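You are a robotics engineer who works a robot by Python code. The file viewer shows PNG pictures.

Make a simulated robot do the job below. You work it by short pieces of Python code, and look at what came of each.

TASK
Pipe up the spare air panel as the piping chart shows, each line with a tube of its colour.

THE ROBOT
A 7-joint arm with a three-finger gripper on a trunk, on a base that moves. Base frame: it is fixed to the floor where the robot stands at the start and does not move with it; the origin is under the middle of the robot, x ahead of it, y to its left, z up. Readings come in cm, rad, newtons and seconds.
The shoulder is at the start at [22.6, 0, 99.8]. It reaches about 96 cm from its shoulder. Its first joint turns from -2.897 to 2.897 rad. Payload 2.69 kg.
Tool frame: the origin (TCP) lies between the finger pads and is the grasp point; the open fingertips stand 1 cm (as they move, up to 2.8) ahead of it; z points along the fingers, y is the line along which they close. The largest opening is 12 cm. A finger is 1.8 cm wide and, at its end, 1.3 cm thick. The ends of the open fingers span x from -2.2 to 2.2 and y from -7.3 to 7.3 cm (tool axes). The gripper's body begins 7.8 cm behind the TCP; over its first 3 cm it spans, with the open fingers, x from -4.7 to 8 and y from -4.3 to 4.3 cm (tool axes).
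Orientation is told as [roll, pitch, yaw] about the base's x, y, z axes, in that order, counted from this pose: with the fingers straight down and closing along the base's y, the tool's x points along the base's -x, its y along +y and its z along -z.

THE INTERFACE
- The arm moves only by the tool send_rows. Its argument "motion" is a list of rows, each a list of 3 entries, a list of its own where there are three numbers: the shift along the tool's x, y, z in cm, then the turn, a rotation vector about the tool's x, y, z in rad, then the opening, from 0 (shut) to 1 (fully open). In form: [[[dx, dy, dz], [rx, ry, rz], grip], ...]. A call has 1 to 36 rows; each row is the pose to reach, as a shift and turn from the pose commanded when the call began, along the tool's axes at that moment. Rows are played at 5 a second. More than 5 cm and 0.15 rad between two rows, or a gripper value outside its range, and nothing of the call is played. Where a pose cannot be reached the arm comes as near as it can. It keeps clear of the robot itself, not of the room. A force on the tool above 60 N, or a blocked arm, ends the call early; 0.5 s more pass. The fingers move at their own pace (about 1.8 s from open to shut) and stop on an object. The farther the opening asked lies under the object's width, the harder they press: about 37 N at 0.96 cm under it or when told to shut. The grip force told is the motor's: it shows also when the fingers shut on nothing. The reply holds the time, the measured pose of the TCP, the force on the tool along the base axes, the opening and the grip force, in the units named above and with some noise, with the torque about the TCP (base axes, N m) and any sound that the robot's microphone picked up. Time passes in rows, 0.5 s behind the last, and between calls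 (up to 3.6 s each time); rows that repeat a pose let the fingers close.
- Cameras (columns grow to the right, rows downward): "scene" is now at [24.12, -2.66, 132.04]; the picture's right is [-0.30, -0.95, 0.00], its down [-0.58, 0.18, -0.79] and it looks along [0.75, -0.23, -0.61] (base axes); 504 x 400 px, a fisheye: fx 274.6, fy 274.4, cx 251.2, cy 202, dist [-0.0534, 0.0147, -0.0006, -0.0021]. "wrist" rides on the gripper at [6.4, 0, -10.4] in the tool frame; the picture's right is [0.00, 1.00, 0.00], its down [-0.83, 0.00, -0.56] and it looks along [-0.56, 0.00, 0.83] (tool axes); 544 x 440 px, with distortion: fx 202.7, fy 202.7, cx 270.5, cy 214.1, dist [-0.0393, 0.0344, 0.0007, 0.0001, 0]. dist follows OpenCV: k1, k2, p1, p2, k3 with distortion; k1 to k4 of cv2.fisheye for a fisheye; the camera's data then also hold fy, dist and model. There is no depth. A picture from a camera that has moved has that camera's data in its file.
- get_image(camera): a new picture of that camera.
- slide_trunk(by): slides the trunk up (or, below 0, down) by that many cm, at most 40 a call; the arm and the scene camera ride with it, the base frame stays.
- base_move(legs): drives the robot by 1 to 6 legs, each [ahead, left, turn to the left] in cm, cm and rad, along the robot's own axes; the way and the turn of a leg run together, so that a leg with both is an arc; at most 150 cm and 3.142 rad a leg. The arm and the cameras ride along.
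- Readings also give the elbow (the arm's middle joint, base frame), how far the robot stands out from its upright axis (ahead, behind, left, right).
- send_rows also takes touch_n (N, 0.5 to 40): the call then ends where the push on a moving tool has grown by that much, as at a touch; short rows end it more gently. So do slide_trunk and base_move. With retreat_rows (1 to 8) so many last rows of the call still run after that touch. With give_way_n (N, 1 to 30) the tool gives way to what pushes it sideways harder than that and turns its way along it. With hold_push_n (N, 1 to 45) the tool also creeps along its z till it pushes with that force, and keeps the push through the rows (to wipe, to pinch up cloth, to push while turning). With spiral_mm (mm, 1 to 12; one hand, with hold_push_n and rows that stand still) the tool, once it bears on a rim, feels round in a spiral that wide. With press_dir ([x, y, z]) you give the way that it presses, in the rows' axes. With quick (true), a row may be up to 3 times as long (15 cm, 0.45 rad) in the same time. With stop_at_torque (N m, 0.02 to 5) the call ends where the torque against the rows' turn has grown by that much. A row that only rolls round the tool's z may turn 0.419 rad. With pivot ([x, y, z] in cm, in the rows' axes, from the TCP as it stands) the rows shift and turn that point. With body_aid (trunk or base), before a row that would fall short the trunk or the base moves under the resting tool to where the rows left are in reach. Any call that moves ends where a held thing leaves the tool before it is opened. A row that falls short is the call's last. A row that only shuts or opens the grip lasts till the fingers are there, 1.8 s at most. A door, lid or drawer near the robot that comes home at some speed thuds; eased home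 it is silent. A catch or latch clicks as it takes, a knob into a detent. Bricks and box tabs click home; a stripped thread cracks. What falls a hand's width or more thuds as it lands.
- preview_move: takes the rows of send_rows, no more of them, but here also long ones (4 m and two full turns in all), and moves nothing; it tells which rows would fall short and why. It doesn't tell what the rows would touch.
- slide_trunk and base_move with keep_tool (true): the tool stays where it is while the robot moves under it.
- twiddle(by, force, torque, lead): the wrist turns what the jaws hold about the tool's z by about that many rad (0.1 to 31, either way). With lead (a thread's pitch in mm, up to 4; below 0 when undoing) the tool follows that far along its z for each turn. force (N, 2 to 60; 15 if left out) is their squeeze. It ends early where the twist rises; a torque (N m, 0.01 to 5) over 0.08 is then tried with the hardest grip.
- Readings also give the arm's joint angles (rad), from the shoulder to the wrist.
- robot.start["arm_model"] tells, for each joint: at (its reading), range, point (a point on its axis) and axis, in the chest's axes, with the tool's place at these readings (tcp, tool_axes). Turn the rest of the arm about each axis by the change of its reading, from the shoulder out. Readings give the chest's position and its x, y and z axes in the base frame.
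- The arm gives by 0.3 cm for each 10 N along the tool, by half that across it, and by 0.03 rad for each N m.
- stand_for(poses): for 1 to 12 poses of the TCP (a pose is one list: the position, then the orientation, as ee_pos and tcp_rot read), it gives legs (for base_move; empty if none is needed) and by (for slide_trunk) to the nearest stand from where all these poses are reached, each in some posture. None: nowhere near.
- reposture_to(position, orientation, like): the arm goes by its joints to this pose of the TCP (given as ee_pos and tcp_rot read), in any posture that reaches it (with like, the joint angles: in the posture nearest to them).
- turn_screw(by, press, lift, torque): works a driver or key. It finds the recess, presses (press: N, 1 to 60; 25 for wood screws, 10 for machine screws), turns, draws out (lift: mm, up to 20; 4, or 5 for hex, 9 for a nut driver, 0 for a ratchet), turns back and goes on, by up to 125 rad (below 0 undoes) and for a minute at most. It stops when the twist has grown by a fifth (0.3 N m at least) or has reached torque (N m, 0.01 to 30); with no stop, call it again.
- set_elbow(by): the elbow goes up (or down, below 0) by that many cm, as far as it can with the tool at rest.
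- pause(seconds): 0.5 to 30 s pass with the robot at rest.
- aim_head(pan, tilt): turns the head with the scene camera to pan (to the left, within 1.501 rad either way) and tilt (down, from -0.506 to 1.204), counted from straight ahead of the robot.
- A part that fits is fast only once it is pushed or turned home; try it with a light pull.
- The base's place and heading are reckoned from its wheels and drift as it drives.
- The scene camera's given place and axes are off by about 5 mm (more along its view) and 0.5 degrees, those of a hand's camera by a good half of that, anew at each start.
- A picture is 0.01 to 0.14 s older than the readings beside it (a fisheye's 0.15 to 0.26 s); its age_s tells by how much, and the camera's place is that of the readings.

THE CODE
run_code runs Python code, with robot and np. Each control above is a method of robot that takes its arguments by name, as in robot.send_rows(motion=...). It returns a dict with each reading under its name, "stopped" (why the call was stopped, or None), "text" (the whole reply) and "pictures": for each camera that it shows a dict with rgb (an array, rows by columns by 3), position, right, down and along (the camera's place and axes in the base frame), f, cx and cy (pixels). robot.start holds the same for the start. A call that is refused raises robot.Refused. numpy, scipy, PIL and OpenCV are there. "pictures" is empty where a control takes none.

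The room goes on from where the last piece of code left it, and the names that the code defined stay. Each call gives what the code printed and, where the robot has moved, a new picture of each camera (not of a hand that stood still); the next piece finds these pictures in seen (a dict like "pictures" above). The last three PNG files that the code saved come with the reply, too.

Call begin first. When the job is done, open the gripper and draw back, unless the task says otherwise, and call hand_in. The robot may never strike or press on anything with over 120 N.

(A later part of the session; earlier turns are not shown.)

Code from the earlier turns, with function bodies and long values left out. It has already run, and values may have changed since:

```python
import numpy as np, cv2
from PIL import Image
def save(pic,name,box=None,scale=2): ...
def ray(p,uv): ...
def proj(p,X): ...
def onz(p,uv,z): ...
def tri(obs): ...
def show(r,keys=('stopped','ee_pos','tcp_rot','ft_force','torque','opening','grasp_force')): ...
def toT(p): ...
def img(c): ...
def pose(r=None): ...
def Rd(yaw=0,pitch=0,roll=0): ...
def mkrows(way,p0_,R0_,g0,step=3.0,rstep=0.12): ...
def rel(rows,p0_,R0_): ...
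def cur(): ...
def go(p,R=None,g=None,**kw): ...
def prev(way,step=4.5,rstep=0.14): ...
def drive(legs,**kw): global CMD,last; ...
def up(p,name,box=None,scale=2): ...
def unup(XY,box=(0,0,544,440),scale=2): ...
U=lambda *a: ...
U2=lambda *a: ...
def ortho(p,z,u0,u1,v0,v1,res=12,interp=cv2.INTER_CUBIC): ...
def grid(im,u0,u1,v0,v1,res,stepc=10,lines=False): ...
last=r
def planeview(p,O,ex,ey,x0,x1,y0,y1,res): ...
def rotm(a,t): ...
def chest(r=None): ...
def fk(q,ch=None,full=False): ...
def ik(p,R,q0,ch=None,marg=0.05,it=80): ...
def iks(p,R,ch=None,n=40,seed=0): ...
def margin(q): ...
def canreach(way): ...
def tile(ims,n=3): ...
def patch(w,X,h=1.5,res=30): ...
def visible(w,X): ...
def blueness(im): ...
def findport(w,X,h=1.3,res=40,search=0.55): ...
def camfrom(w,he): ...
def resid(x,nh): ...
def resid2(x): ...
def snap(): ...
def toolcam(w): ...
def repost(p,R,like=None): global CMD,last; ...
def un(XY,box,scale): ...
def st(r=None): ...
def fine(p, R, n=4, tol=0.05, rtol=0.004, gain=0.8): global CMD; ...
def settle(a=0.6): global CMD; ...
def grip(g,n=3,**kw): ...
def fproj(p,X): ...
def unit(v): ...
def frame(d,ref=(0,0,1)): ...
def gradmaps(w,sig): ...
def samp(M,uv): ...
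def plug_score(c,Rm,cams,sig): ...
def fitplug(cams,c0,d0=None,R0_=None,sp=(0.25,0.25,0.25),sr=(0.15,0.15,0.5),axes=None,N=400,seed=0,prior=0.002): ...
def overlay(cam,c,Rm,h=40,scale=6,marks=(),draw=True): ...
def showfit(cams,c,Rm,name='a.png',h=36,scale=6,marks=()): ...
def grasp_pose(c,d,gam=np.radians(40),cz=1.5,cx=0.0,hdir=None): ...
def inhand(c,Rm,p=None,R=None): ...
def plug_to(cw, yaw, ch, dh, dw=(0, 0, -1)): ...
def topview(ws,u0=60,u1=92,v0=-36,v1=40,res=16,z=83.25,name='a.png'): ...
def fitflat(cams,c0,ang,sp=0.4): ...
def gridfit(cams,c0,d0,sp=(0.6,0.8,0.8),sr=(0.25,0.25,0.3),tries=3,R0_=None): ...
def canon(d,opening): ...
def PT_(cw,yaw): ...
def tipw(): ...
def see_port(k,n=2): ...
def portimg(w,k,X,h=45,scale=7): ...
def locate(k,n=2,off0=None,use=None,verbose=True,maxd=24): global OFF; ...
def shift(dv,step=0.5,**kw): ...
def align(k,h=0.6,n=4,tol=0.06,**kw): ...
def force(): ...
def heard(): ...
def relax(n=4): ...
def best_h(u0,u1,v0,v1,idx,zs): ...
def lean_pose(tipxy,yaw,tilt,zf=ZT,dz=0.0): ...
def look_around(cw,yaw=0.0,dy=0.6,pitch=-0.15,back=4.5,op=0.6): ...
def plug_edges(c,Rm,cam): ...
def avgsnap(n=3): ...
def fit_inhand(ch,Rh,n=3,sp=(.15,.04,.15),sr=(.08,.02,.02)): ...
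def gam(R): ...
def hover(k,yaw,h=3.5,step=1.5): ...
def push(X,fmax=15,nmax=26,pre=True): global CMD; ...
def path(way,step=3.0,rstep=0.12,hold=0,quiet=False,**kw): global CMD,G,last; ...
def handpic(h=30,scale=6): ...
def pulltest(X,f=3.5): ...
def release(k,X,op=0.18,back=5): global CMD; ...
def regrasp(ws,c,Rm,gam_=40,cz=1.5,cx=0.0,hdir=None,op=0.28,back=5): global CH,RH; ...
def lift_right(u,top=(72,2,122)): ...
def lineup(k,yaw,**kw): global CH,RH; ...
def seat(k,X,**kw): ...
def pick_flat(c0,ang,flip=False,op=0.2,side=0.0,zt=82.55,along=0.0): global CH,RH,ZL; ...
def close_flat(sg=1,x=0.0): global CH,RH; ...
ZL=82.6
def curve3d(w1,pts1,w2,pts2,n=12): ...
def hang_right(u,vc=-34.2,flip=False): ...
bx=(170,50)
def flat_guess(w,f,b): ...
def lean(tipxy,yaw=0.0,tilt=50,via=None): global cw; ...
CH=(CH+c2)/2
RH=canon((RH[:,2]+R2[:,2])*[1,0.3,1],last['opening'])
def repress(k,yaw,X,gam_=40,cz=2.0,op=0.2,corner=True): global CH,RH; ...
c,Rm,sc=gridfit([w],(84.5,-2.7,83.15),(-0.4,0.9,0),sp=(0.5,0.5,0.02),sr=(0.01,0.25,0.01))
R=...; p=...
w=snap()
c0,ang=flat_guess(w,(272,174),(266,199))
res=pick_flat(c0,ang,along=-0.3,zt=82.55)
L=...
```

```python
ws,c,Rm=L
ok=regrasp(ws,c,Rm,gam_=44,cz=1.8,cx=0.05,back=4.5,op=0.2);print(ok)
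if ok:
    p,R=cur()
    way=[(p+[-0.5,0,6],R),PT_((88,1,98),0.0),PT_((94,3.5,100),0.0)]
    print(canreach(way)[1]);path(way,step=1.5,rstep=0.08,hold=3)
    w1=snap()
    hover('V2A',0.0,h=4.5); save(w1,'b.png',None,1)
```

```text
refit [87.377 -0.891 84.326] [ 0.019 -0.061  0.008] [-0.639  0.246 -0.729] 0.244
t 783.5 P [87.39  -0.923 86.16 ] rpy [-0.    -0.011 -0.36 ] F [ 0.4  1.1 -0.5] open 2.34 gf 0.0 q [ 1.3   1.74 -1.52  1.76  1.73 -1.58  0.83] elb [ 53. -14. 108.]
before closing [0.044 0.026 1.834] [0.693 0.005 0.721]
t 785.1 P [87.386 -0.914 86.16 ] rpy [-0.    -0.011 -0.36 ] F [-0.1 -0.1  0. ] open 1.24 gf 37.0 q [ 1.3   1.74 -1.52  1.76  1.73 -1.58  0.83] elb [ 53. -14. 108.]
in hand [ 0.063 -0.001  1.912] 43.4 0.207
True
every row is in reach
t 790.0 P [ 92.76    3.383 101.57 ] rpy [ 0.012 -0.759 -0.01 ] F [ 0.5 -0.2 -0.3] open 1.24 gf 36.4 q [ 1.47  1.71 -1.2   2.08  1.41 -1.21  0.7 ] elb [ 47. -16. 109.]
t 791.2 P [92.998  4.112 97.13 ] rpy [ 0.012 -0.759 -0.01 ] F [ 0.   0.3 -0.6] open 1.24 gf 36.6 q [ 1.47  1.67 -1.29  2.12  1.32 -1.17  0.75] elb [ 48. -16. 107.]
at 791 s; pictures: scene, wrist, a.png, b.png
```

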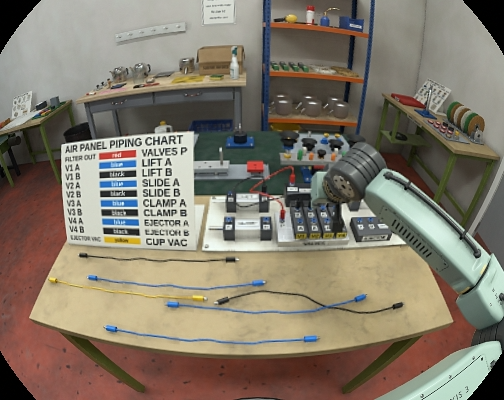

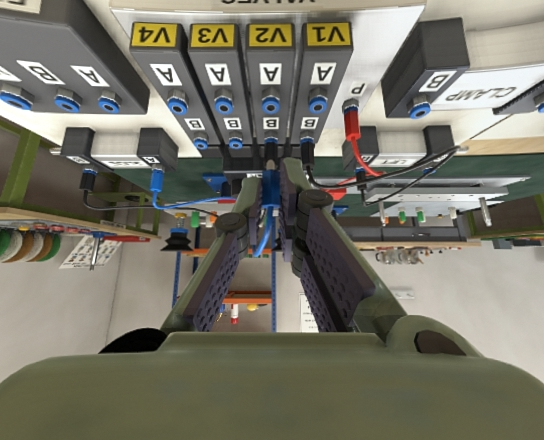

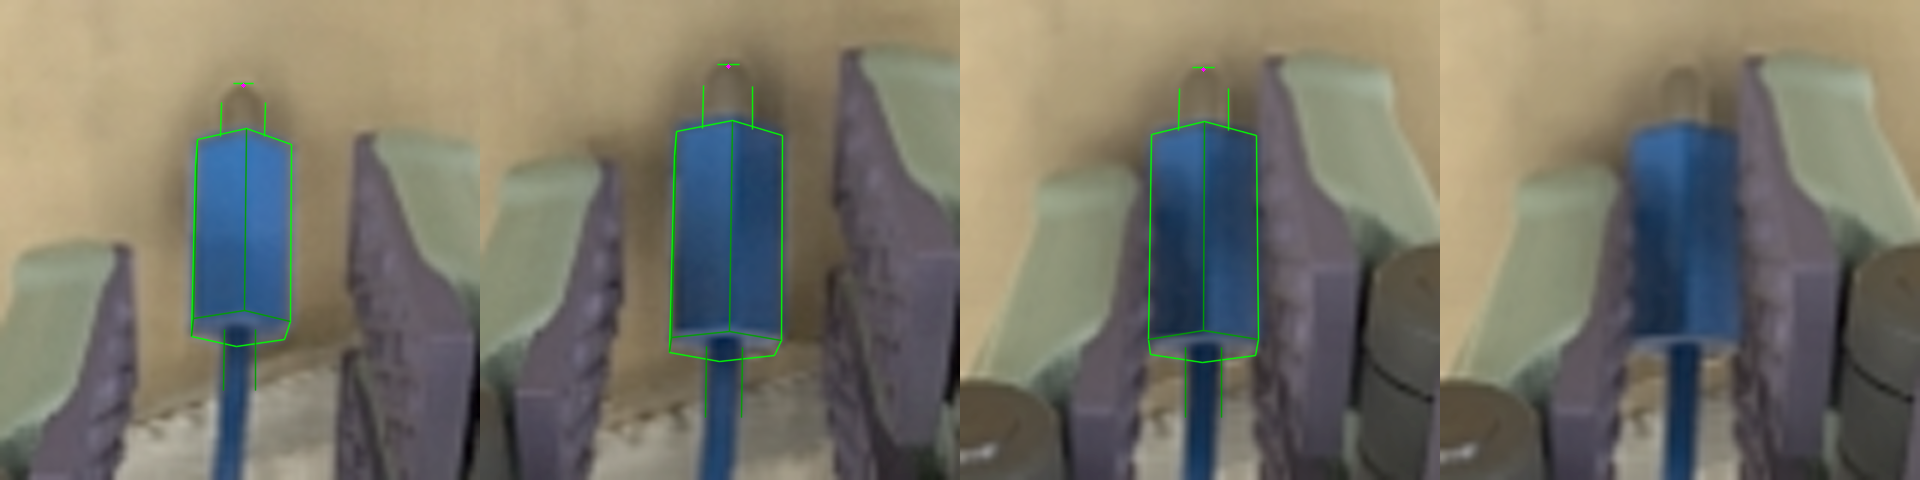

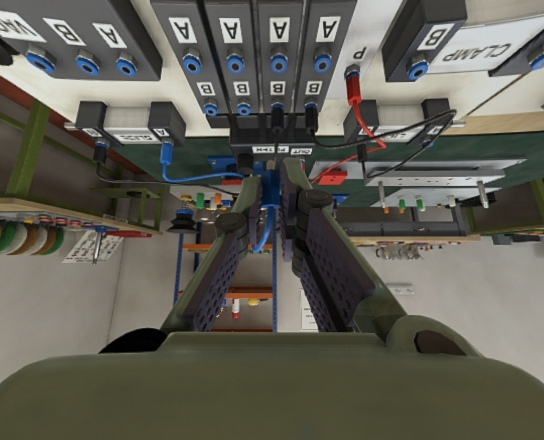

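```python
def refit(show='c.png'):
    global CH,RH
    w=toolcam(avgsnap(4)); res=[]
    for dg in(-0.08,0,0.08):
        g=np.arctan2(RH[0,2],RH[2,2])+dg
        res.append(fitplug([w],np.array([CH[0],0.025,CH[2]]),R0_=canon((np.sin(g),0,np.cos(g)),last['opening']),sp=(.12,.03,.12),sr=(.06,.012,.02),prior=0.001))
    print([(np.round(c,2).tolist(),gam(R),round(s,3)) for c,R,s in res],'was',CH,gam(RH))
    c,R,s=max(res,key=lambda t:t[2]); CH=(CH+2*c)/3; RH=canon((RH[:,2]+2*R[:,2])*[1,0.5,1],last['opening'])
    if show: Image.fromarray(np.concatenate([overlay(w,CH,RH,32,7),overlay(w,CH,None,32,7)],1)).save(show)
refit()
hover('V2A',0.0,h=3.5)
X=lineup('V2A',0.0)
Image.open('a.png').save('b.png')
t,d=tipw(); print(t-X)
if np.hypot(*(t-X)[:2])<0.4 and seat('V2A',X,op=0.17):
    p,R=cur()
    path([(p+[-7,0,6],R),((78,-8,102),Rd(0.2,-0.3))],step=2,hold=2)
    s=img('scene');save(s,'c.png',(200,140,400,300),6)
```

```text
[([0.07, 0.02, 1.91], 41.2, 0.226), ([0.05, 0.0, 1.96], 43.5, 0.228), ([0.04, -0.0, 2.0], 46.1, 0.228)] was [ 0.063 -0.001  1.912] 43.4
t 791.9 P [92.946  4.188 96.2  ] rpy [ 0.011 -0.786 -0.011] F [ 0.5  0.  -0. ] open 1.24 gf 36.8 q [ 1.49  1.66 -1.31  2.15  1.27 -1.13  0.77] elb [ 47. -16. 106.]
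off [-0.411  0.081 -0.177] rot [-0.005  0.002 -0.001] sd [0.02  0.011 0.017] {'V1A': [0.1, -0.0], 'V2A': [-0.1, -0.0], 'V3A': [0.0, -0.1], 'V4A': [-0.0, 0.0], 'V4B': [0.2, 0.1], 'EJA': [-0.0, -0.0], 'CLB': [0.0, 0.1]}
in hand [ 0.037 -0.001  1.996] 44.6 0.228 was [ 0.049 -0.001  1.973] 45.2
off [-0.319  0.008 -0.107] rot [-0.005 -0.    -0.002] sd [0.019 0.011 0.015] {'V1A': [0.1, -0.0], 'V2A': [-0.0, 0.0], 'V3A': [0.1, -0.1], 'V4A': [-0.1, 0.0], 'EJA': [0.1, -0.1], 'CLB': [0.0, 0.0]}
  tip error [-0.011  0.049 -0.132]
off [-0.445  0.113 -0.134] rot [-0.004 -0.001 -0.001] sd [0.019 0.011 0.014] {'V1A': [0.1, -0.1], 'V2A': [-0.0, 0.1], 'V3A': [0.1, -0.1], 'V4A': [-0.1, -0.1], 'EJA': [0.1, -0.1], 'CLB': [-0.0, -0.1]}
  tip error [0.023 0.067 0.056] axis [ 0.002  0.002 -1.   ]
[0.133 0.02  0.574]
0 [ 0.168 -0.256 -0.206] [ 0.1  0.2 -0.3] 1.24 []
1 [ 0.098  0.061 -0.109] [-2.2 -0.1  1.9] 1.24 []
2 [-0.014 -0.028 -0.231] [ 0.3 -0.7  2.6] 1.24 []
3 [ 0.008 -0.074 -0.299] [ 0.9 -0.3  4.9] 1.24 []
4 [-0.008 -0.176 -0.495] [ 1.  -0.3  6.5] 1.24 []
5 [ 0.041 -0.165 -0.549] [-0.3 -0.8  7.7] 1.24 []
6 [ 0.038 -0.155 -0.575] [ 0.4 -0.3  9.6] 1.24 []
7 [ 0.045  0.045 -0.63 ] [-1.  -1.  11.5] 1.24 []
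8 [ 0.167 -0.06  -0.942] [-1.1 -1.2  8.7] 1.24 ['heard: snap']
9 [ 0.088 -0.224 -0.988] [-1.9 -0.5 10.3] 1.24 []
10 [ 0.099 -0.216 -0.995] [ 1.1 -0.7 13.8] 1.24 []
11 [ 0.087 -0.222 -1.002] [ 1.5 -0.3 18. ] 1.24 []
snapped True
pull [-1.   0.1 -5.2] moved [-0.007 -0.003  0.019] []
holds True
relaxed [-1.1  0.2  1. ]
t 815.7 P [89.35   3.923 95.16 ] rpy [ 0.007 -0.792 -0.004] F [ 0.6 -0.7  0.1] open 2.05 gf 0.0 q [ 1.58  1.65 -1.3   2.26  1.28 -1.13  0.78] elb [ 43. -17. 105.]
t 818.6 P [ 77.855  -8.26  102.   ] rpy [ 0.005 -0.301  0.205] F [-0.4 -0.3 -0.7] open 2.05 gf 0.0 q [ 1.72  1.77 -1.1   1.89  1.91 -1.64  0.07] elb [ 38. -16. 110.]
at 819 s; pictures: scene, wrist, b.png, a.png, c.png
```

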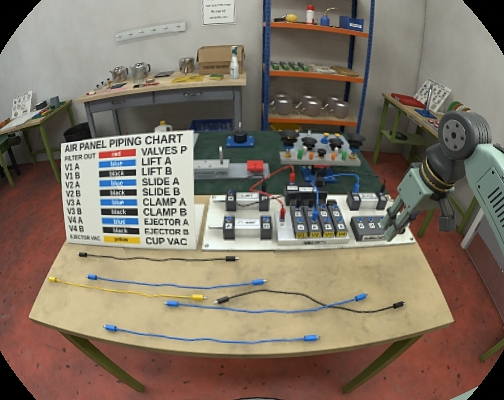

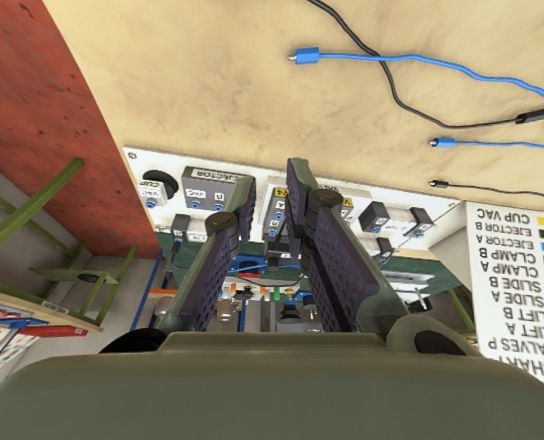

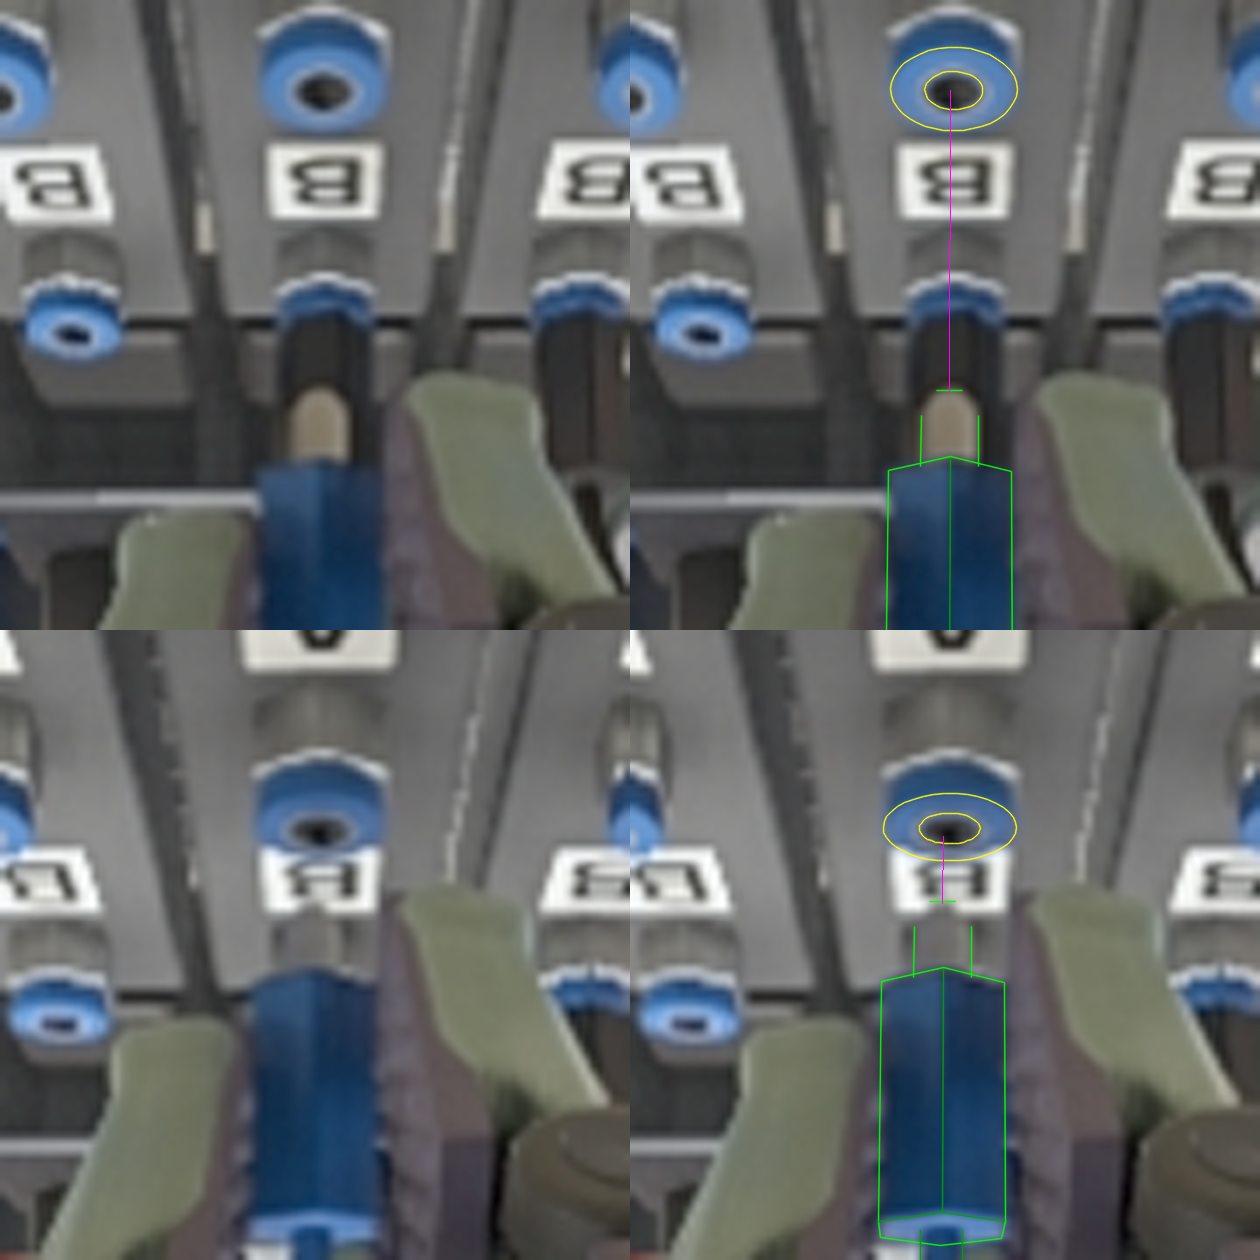

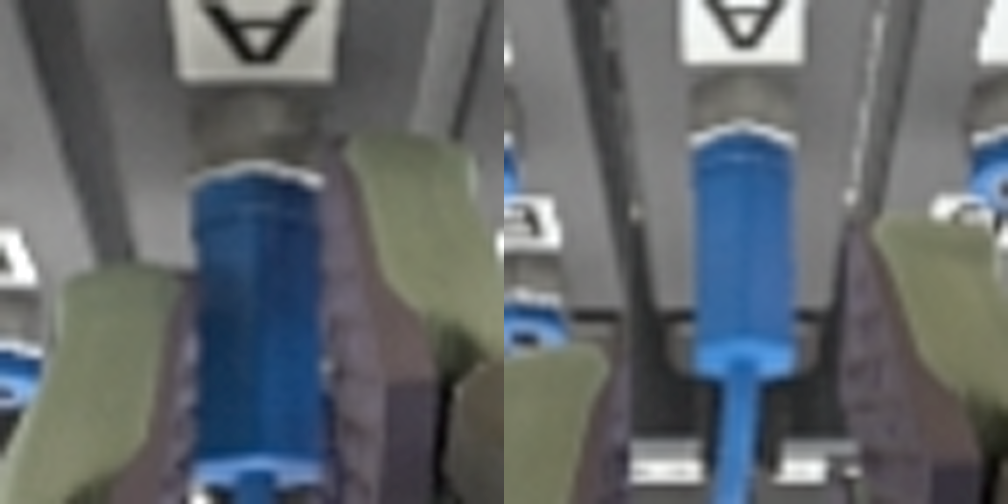

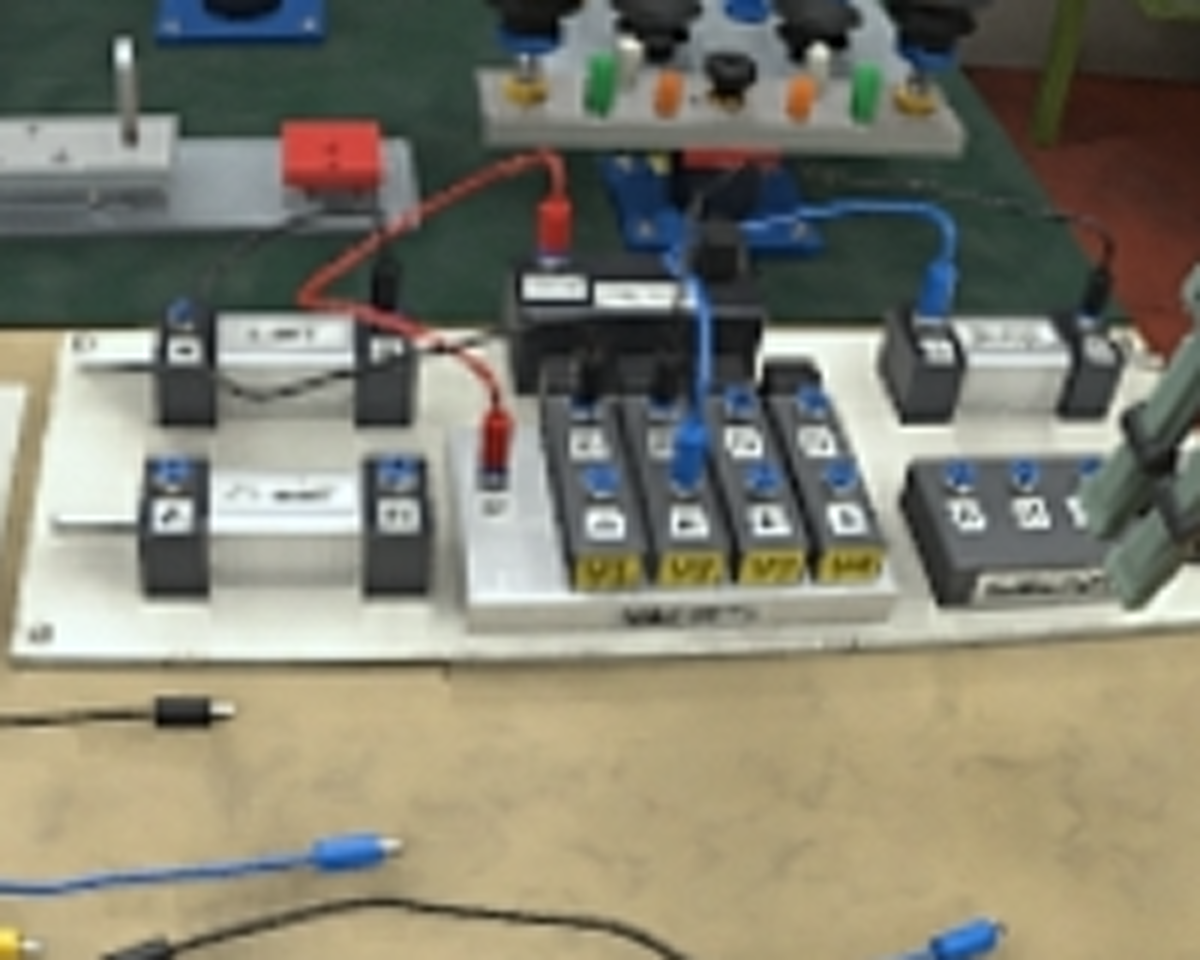

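```python
go((74.3,-5,93),Rd(1.7),0.2,hold=2,quiet=True)
res=pick_flat((74.5,-4.9),-1.38,zt=82.55)
if res and 1.1<last['opening']<1.5:
    p,R=cur(); path([(p+[0,0,2.5],R),((75,-10,87.5),Rd(1.57)),((75.5,-29,87.5),Rd(1.57))],step=1.8,quiet=True)
    ws,c,Rm=hang_right(75.5)
```

```text
plug [74.088 -5.018 83.148] [ 0.263 -0.965  0.   ] 0.227
plug [74.203 -4.809 83.149] [ 0.274 -0.962  0.001] 0.21
t 826.9 P [74.097 -4.867 84.83 ] rpy [0.001 0.    1.848] F [-0.4 -0.7  0.2] open 2.46 gf 0.1 q [ 1.69  1.68 -1.45  2.1   1.72 -1.62 -1.43] elb [ 40. -16. 106.]
   > stopped in row 12: the force on the tool changed by as much as was asked; the commanded pose now lies on the row's line, as far along as the tool got
down at [74.097 -4.867 84.83 ] expected [74.203 -4.809 84.77 ] touched True
t 828.7 P [74.092 -4.88  84.88 ] rpy [0.001 0.    1.848] F [0.1 0.  0. ] open 1.38 gf 37.3 q [ 1.69  1.68 -1.45  2.1   1.73 -1.62 -1.43] elb [ 40. -16. 106.]
in hand [0.144 0.021 1.654] [ 1.     0.003 -0.001] 0.184
t 843.2 P [ 76.892 -34.476  85.82 ] rpy [ 0.004 -0.007  2.071] F [-0.1 -0.1  0.1] open 8.31 gf 0.0 q [ 1.51  1.68 -1.51  1.05  1.63 -1.69 -2.52] elb [ 46. -16. 106.]
hanging [ 75.638 -33.292  80.032] [ 0.032 -0.574 -0.818] [ 0.998 -0.018  0.052] 0.263
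at 843 s; pictures: scene, wrist, a.png, c.png
```

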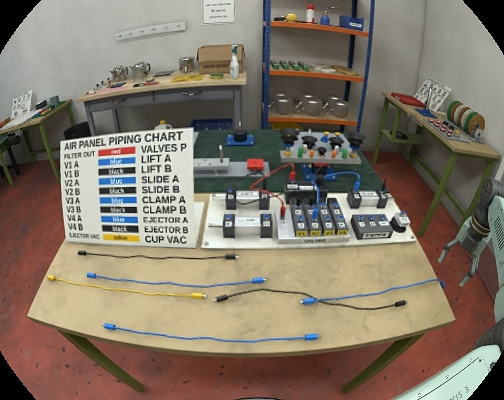

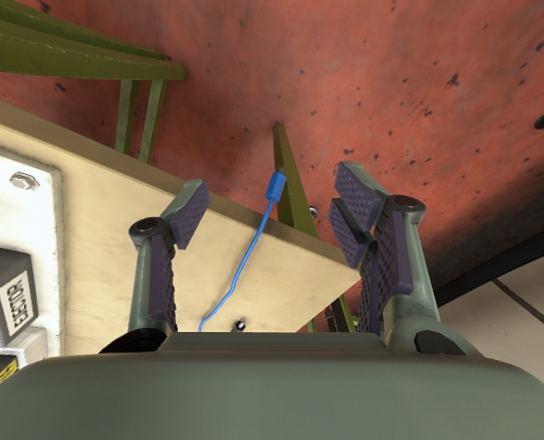

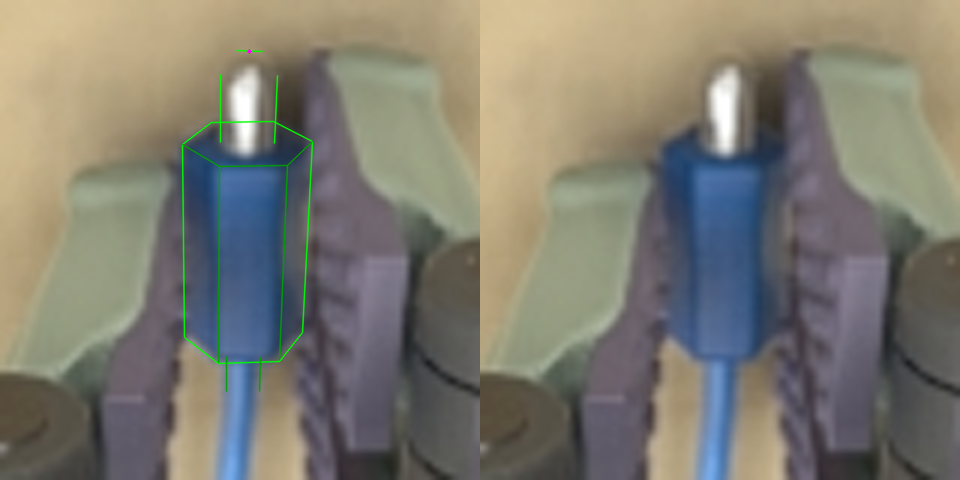

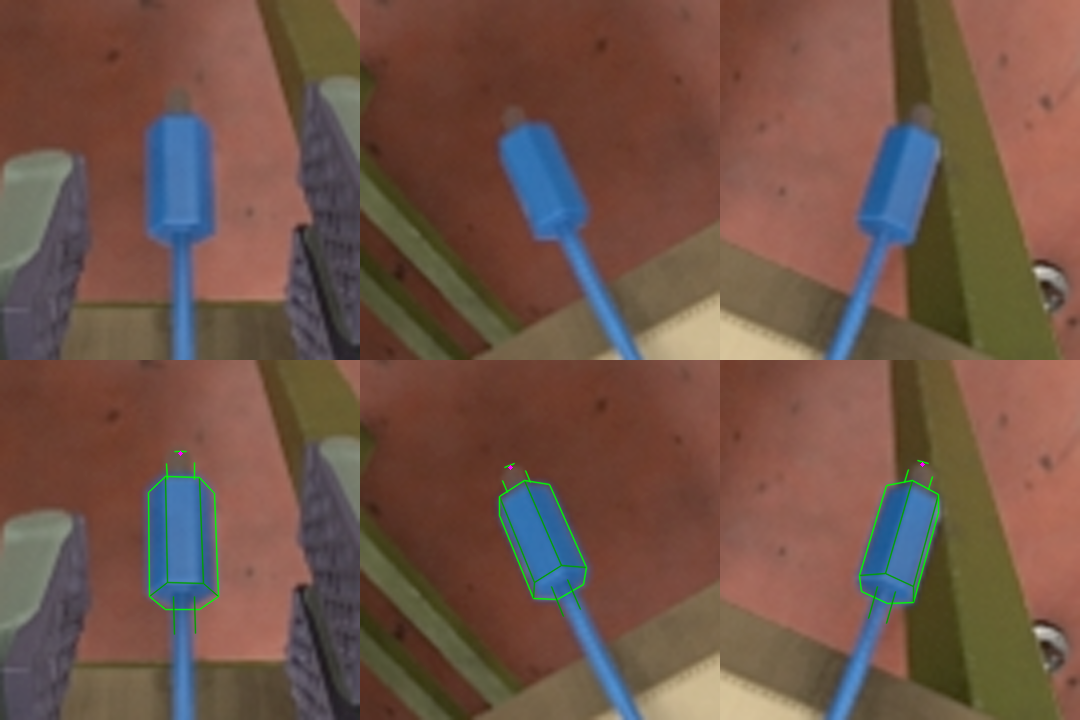

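```python
import inspect
print(cur())
print(c,Rm)
```

```text
(array([ 77. , -34.7,  86. ]), array([[ 0.479, -0.878, -0.   ],
       [-0.878, -0.479, -0.   ],
       [ 0.   , -0.   , -1.   ]]))
[ 75.638 -33.292  80.032] [[ 0.998 -0.045  0.032]
 [-0.018 -0.819 -0.574]
 [ 0.052  0.573 -0.818]]
at 843 s; pictures: none, as the robot has not moved
```

```python
ok=regrasp(ws,c,Rm,gam_=41,cx=0.05,cz=1.75); print(ok)
```

```text
refit [ 75.637 -33.307  79.999] [-0.    -0.015 -0.033] [ 0.032 -0.573 -0.819] 0.259
t 847.2 P [ 75.656 -33.45   81.69 ] rpy [ 0.002 -0.103  1.628] F [-0.  -0.4 -0.6] open 3.34 gf 0.1 q [ 1.53  1.61 -1.52  1.06  1.67 -1.68 -2.09] elb [ 46. -16. 103.]
before closing [0.031 0.007 1.697] [ 0.655 -0.001  0.755]
t 848.7 P [ 75.66  -33.459  81.7  ] rpy [ 0.    -0.107  1.623] F [ 0.1 -0.1  0. ] open 1.39 gf 37.0 q [ 1.53  1.61 -1.52  1.05  1.67 -1.69 -2.09] elb [ 45. -16. 103.]
in hand [-0.011  0.057  1.9  ] 42.7 0.224
True
at 849 s; pictures: scene, wrist, a.png
```

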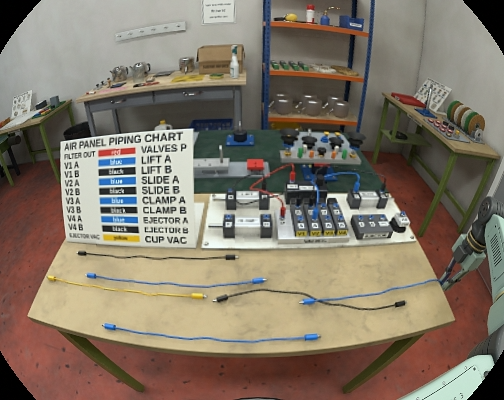

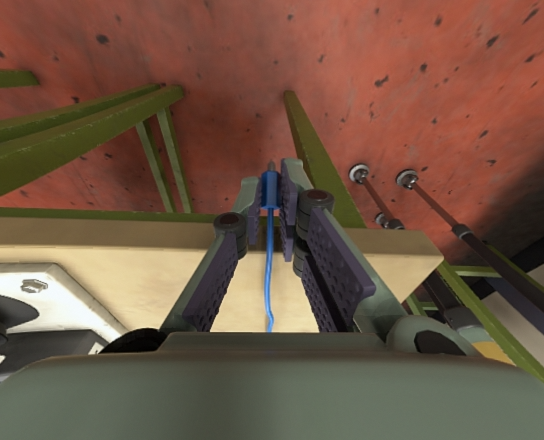

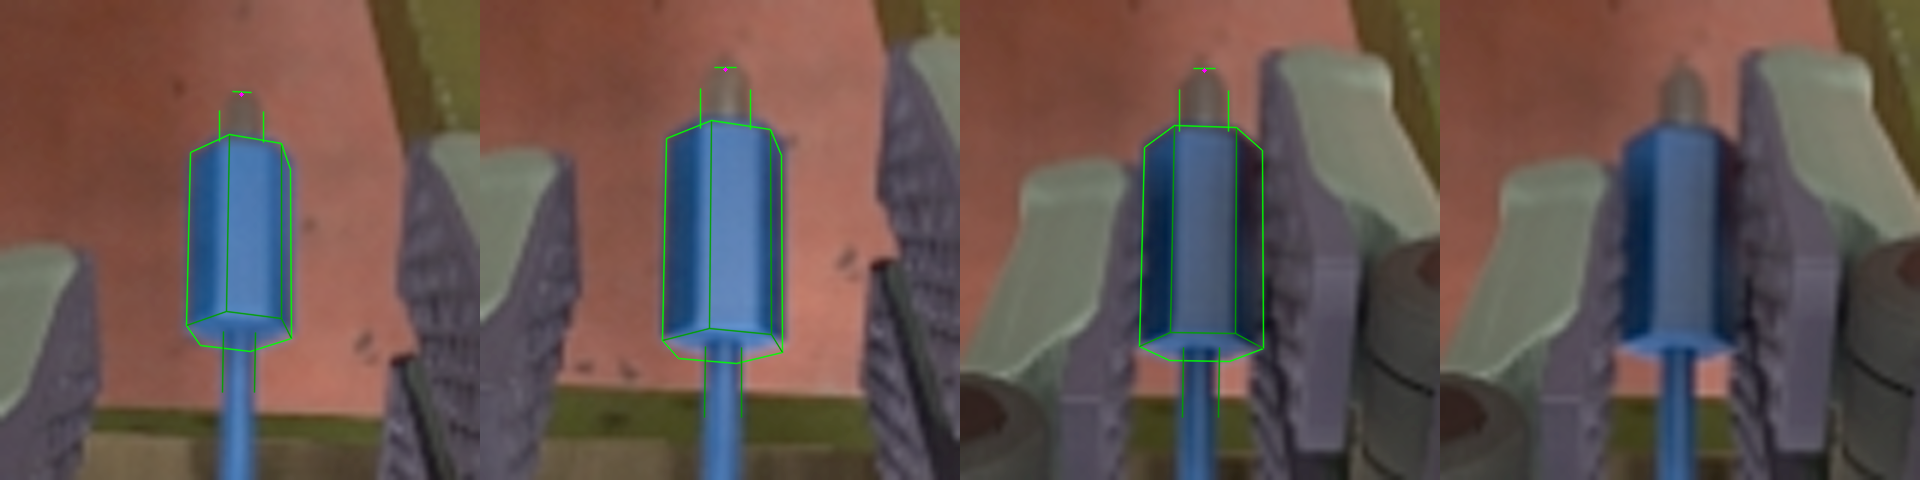

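```python
u=75.6
p,R=cur()
way=[(p+[0,-1,7],R),((u+1,-27,96),Rd(1.2,-0.3)),PT_((u+3,-12,104),0.5),PT_((78,0,115),0.2),PT_((79,9,123),0.2)]
ok,t=canreach(way); print(t)
if ok: path(way,step=1.6,rstep=0.07,hold=8)
s=img('scene'); save(s,'b.png',(100,60,440,360),3)
```

```text
every row is in reach
t 859.4 P [ 77.88    8.557 124.4  ] rpy [ 0.001 -0.747  0.197] F [ 0.  -0.3 -0.2] open 1.39 gf 37.2 q [ 1.56  1.95 -0.59  1.89  2.   -1.6   0.49] elb [ 43. -13. 117.]
at 860 s; pictures: scene, wrist, b.png
```

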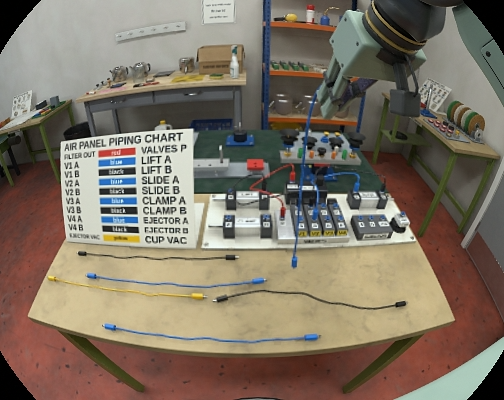

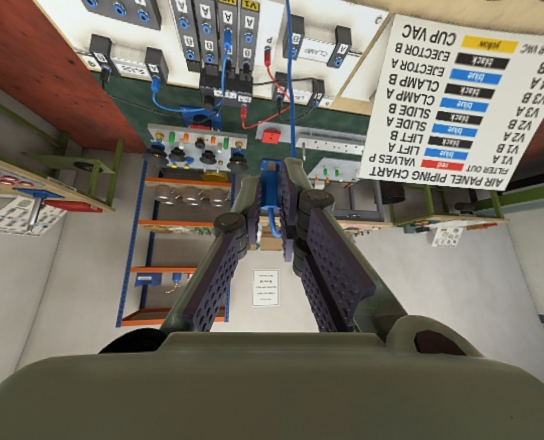

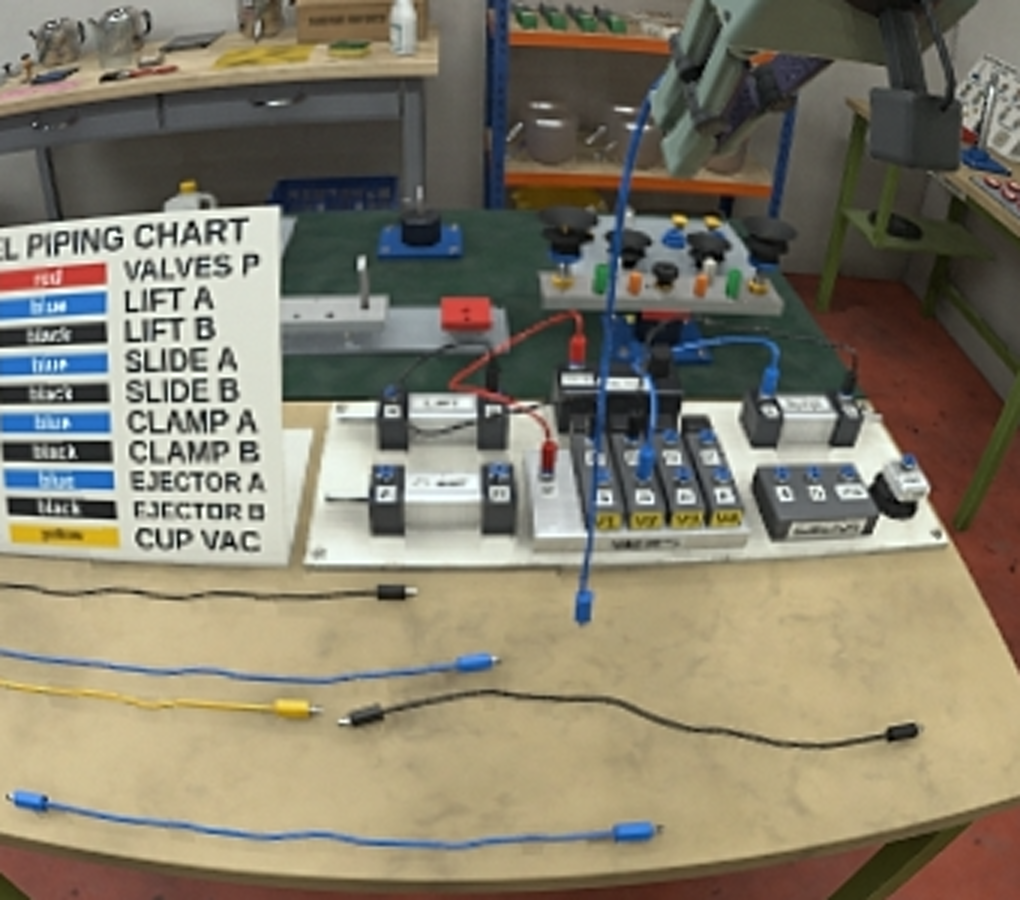

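```python
way=[PT_((80,11,122),0.15),PT_((80,11,116),0.15)]
path(way,step=1.0,hold=3)
s1=img('scene')
way=[PT_((76,18,114),0.3),PT_((76,25,112),0.3)]
ok,t=canreach(way); print(t)
if ok: path(way,step=1.2,hold=3)
s=img('scene'); 
Image.fromarray(cv2.resize(np.concatenate([s1['rgb'][60:360,130:400],s['rgb'][60:360,130:400]],1),None,fx=3,fy=3,interpolation=cv2.INTER_CUBIC)).save('b.png')
```

```text
t 863.5 P [ 78.751  10.753 117.51 ] rpy [ 0.002 -0.747  0.147] F [ 0.   0.1 -0.2] open 1.39 gf 37.0 q [ 1.52  1.84 -0.65  2.1   1.87 -1.56  0.66] elb [ 44. -15. 114.]
every row is in reach
t 867.0 P [ 75.012  24.558 113.49 ] rpy [ 0.    -0.748  0.296] F [-0.2  0.2 -0.4] open 1.39 gf 36.9 q [ 1.39  1.96 -0.63  2.32  1.92 -1.43  0.94] elb [ 49. -12. 117.]
at 867 s; pictures: scene, wrist, b.png
```

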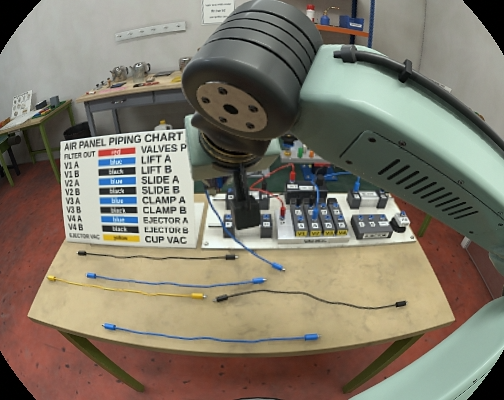

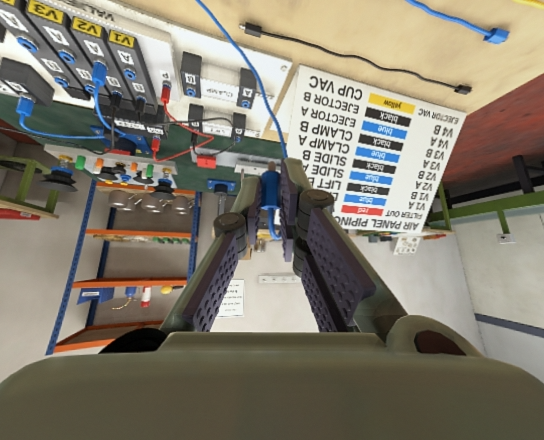

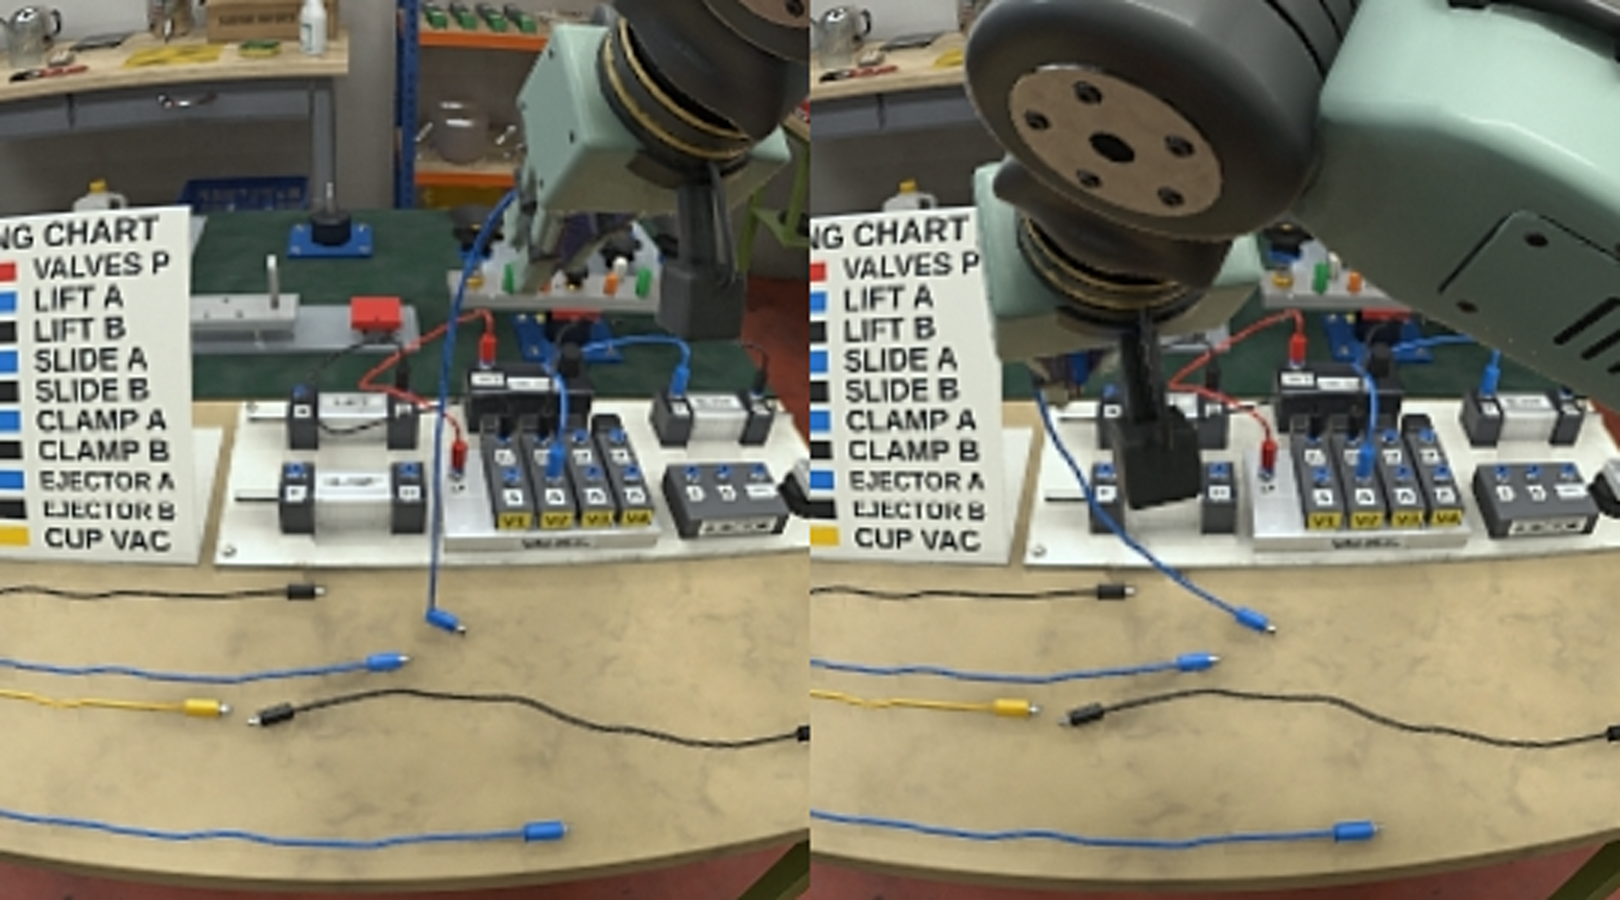

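```python
p,R=cur()
way=[((74,25,113),Rd(0.3,-0.1,0.0)),((74,25,113),Rd(0.4,-0.2,0.35)),((74,25,113),Rd(0.4,-0.6,0.45))]
ok,t=canreach(way); print(t)
if ok: 
    path(way[:1],step=1.2,rstep=0.08,hold=4); w1=snap()
    path(way[1:],step=1.2,rstep=0.08,hold=4); w2=snap()
    go(*PT_((77,25,112),0.3),step=1.2,rstep=0.08,hold=3); w3=snap()
    Image.fromarray(np.concatenate([w1['rgb'],w2['rgb'],w3['rgb']],1)).save('b.png')
```

```text
every row is in reach
t 869.7 P [ 74.259  25.044 113.23 ] rpy [-0.002 -0.104  0.298] F [-0.1 -0.1  0.1] open 1.39 gf 36.9 q [ 1.06  2.09 -0.87  1.91  2.26 -1.87  0.87] elb [ 58.  -6. 122.]
t 872.8 P [ 74.243  25.005 113.31 ] rpy [ 0.453 -0.6    0.392] F [-0.   0.1 -0.2] open 1.39 gf 37.2 q [ 1.2   1.62 -0.65  2.15  2.15 -1.53  0.66] elb [ 56. -13. 106.]
t 874.9 P [ 75.94   24.442 113.51 ] rpy [ 0.002 -0.748  0.3  ] F [-0.  -0.3 -0.1] open 1.39 gf 37.4 q [ 1.3   1.9  -0.64  2.31  1.86 -1.5   0.96] elb [ 51. -12. 116.]
at 875 s; pictures: scene, wrist, b.png
```

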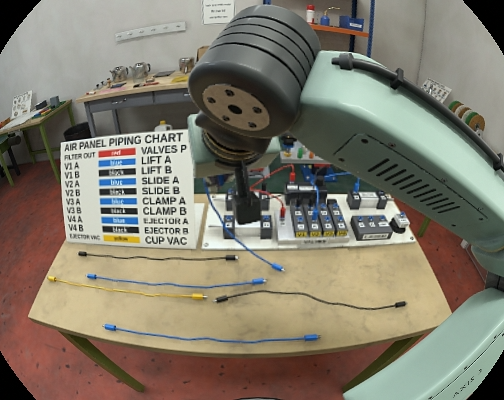

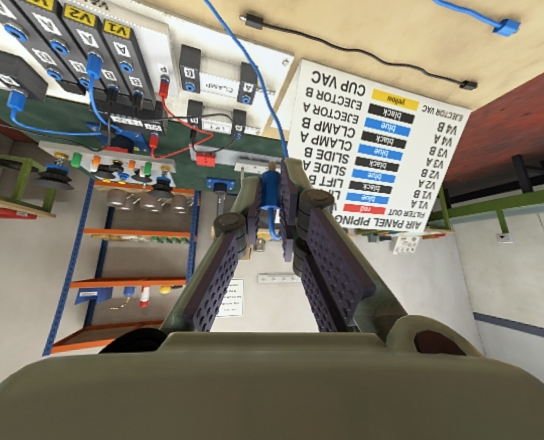

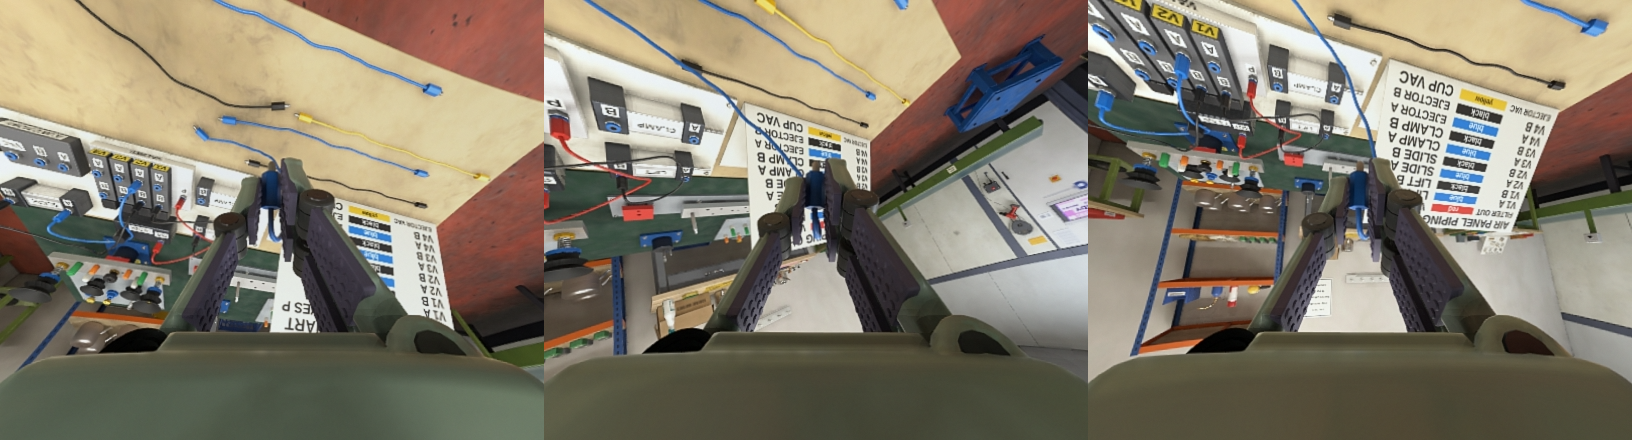

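```python
way=[((75,25,113),Rd(0.4,-0.4,0.5)),((78,25,113),Rd(0.5,-0.55,0.75)),((92,24.5,111),Rd(0.45,-0.65,0.7)),PT_((99,24.5,106),0.2)]
ok,t=canreach(way); print(t)
if ok: 
    path(way[:2],step=1.2,rstep=0.08,hold=3); w1=snap()
    path(way[2:3],step=1.2,rstep=0.08,hold=3); w2=snap()
    Image.fromarray(np.concatenate([w1['rgb'],w2['rgb']],1)).save('b.png')
```

```text
every row is in reach
t 878.4 P [ 78.252  24.908 113.27 ] rpy [ 0.755 -0.554  0.491] F [ 0.   0.  -0.4] open 1.39 gf 36.4 q [ 1.04  1.51 -0.73  1.88  2.31 -1.59  0.42] elb [ 61. -11. 101.]
t 881.5 P [ 92.296  24.385 111.21 ] rpy [ 0.699 -0.648  0.449] F [-0.   0.1 -0.5] open 1.39 gf 36.8 q [ 0.88  1.56 -0.83  1.53  2.1  -1.57  0.17] elb [ 65.  -7. 101.]
at 882 s; pictures: scene, wrist, b.png
```

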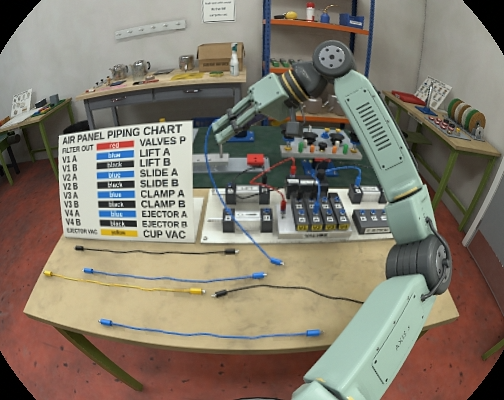

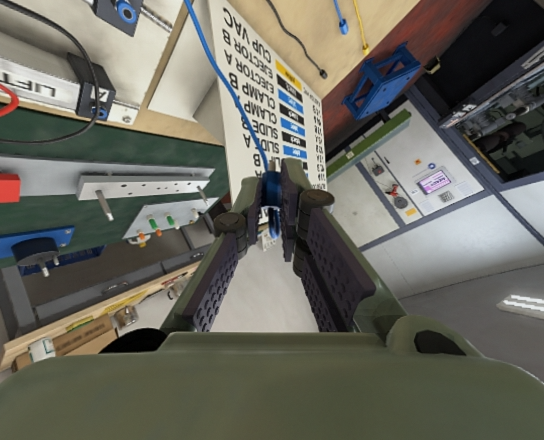

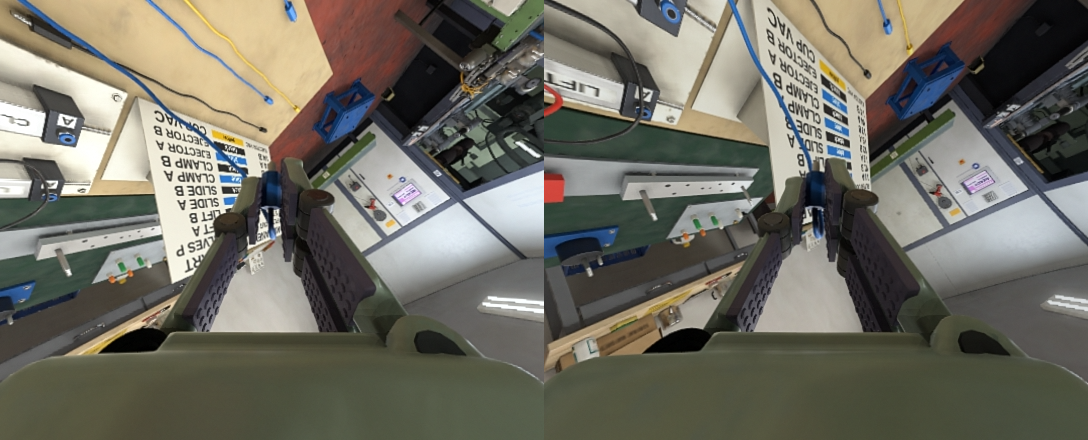

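```python
way=[PT_((96,23.5,107),0.05),PT_((102,25,102),0.1)]
ok,t=canreach(way); print(t)
if ok: 
    path(way[:1],step=1.2,rstep=0.08,hold=3,touch_n=8); w1=snap()
    path(way[1:],step=1.2,rstep=0.08,hold=3,touch_n=8); w2=snap()
    Image.fromarray(np.concatenate([w1['rgb'],w2['rgb']],1)).save('b.png')
    save(img('scene'),'c.png',(150,100,380,300),4)
```

```text
every row is in reach
t 884.9 P [ 94.993  23.121 108.61 ] rpy [-0.001 -0.747  0.048] F [ 0.  -0.2 -0.2] open 1.39 gf 37.1 q [ 0.98  1.91 -1.06  1.93  1.44 -1.5   0.99] elb [ 62.  -7. 113.]
t 888.8 P [101.097  24.576 103.42 ] rpy [-0.004 -0.75   0.1  ] F [-0.1 -0.2 -0.3] open 1.39 gf 36.5 q [ 0.88  1.83 -1.2   1.83  1.32 -1.39  0.92] elb [ 65.  -5. 110.]
at 889 s; pictures: scene, wrist, b.png, c.png
```

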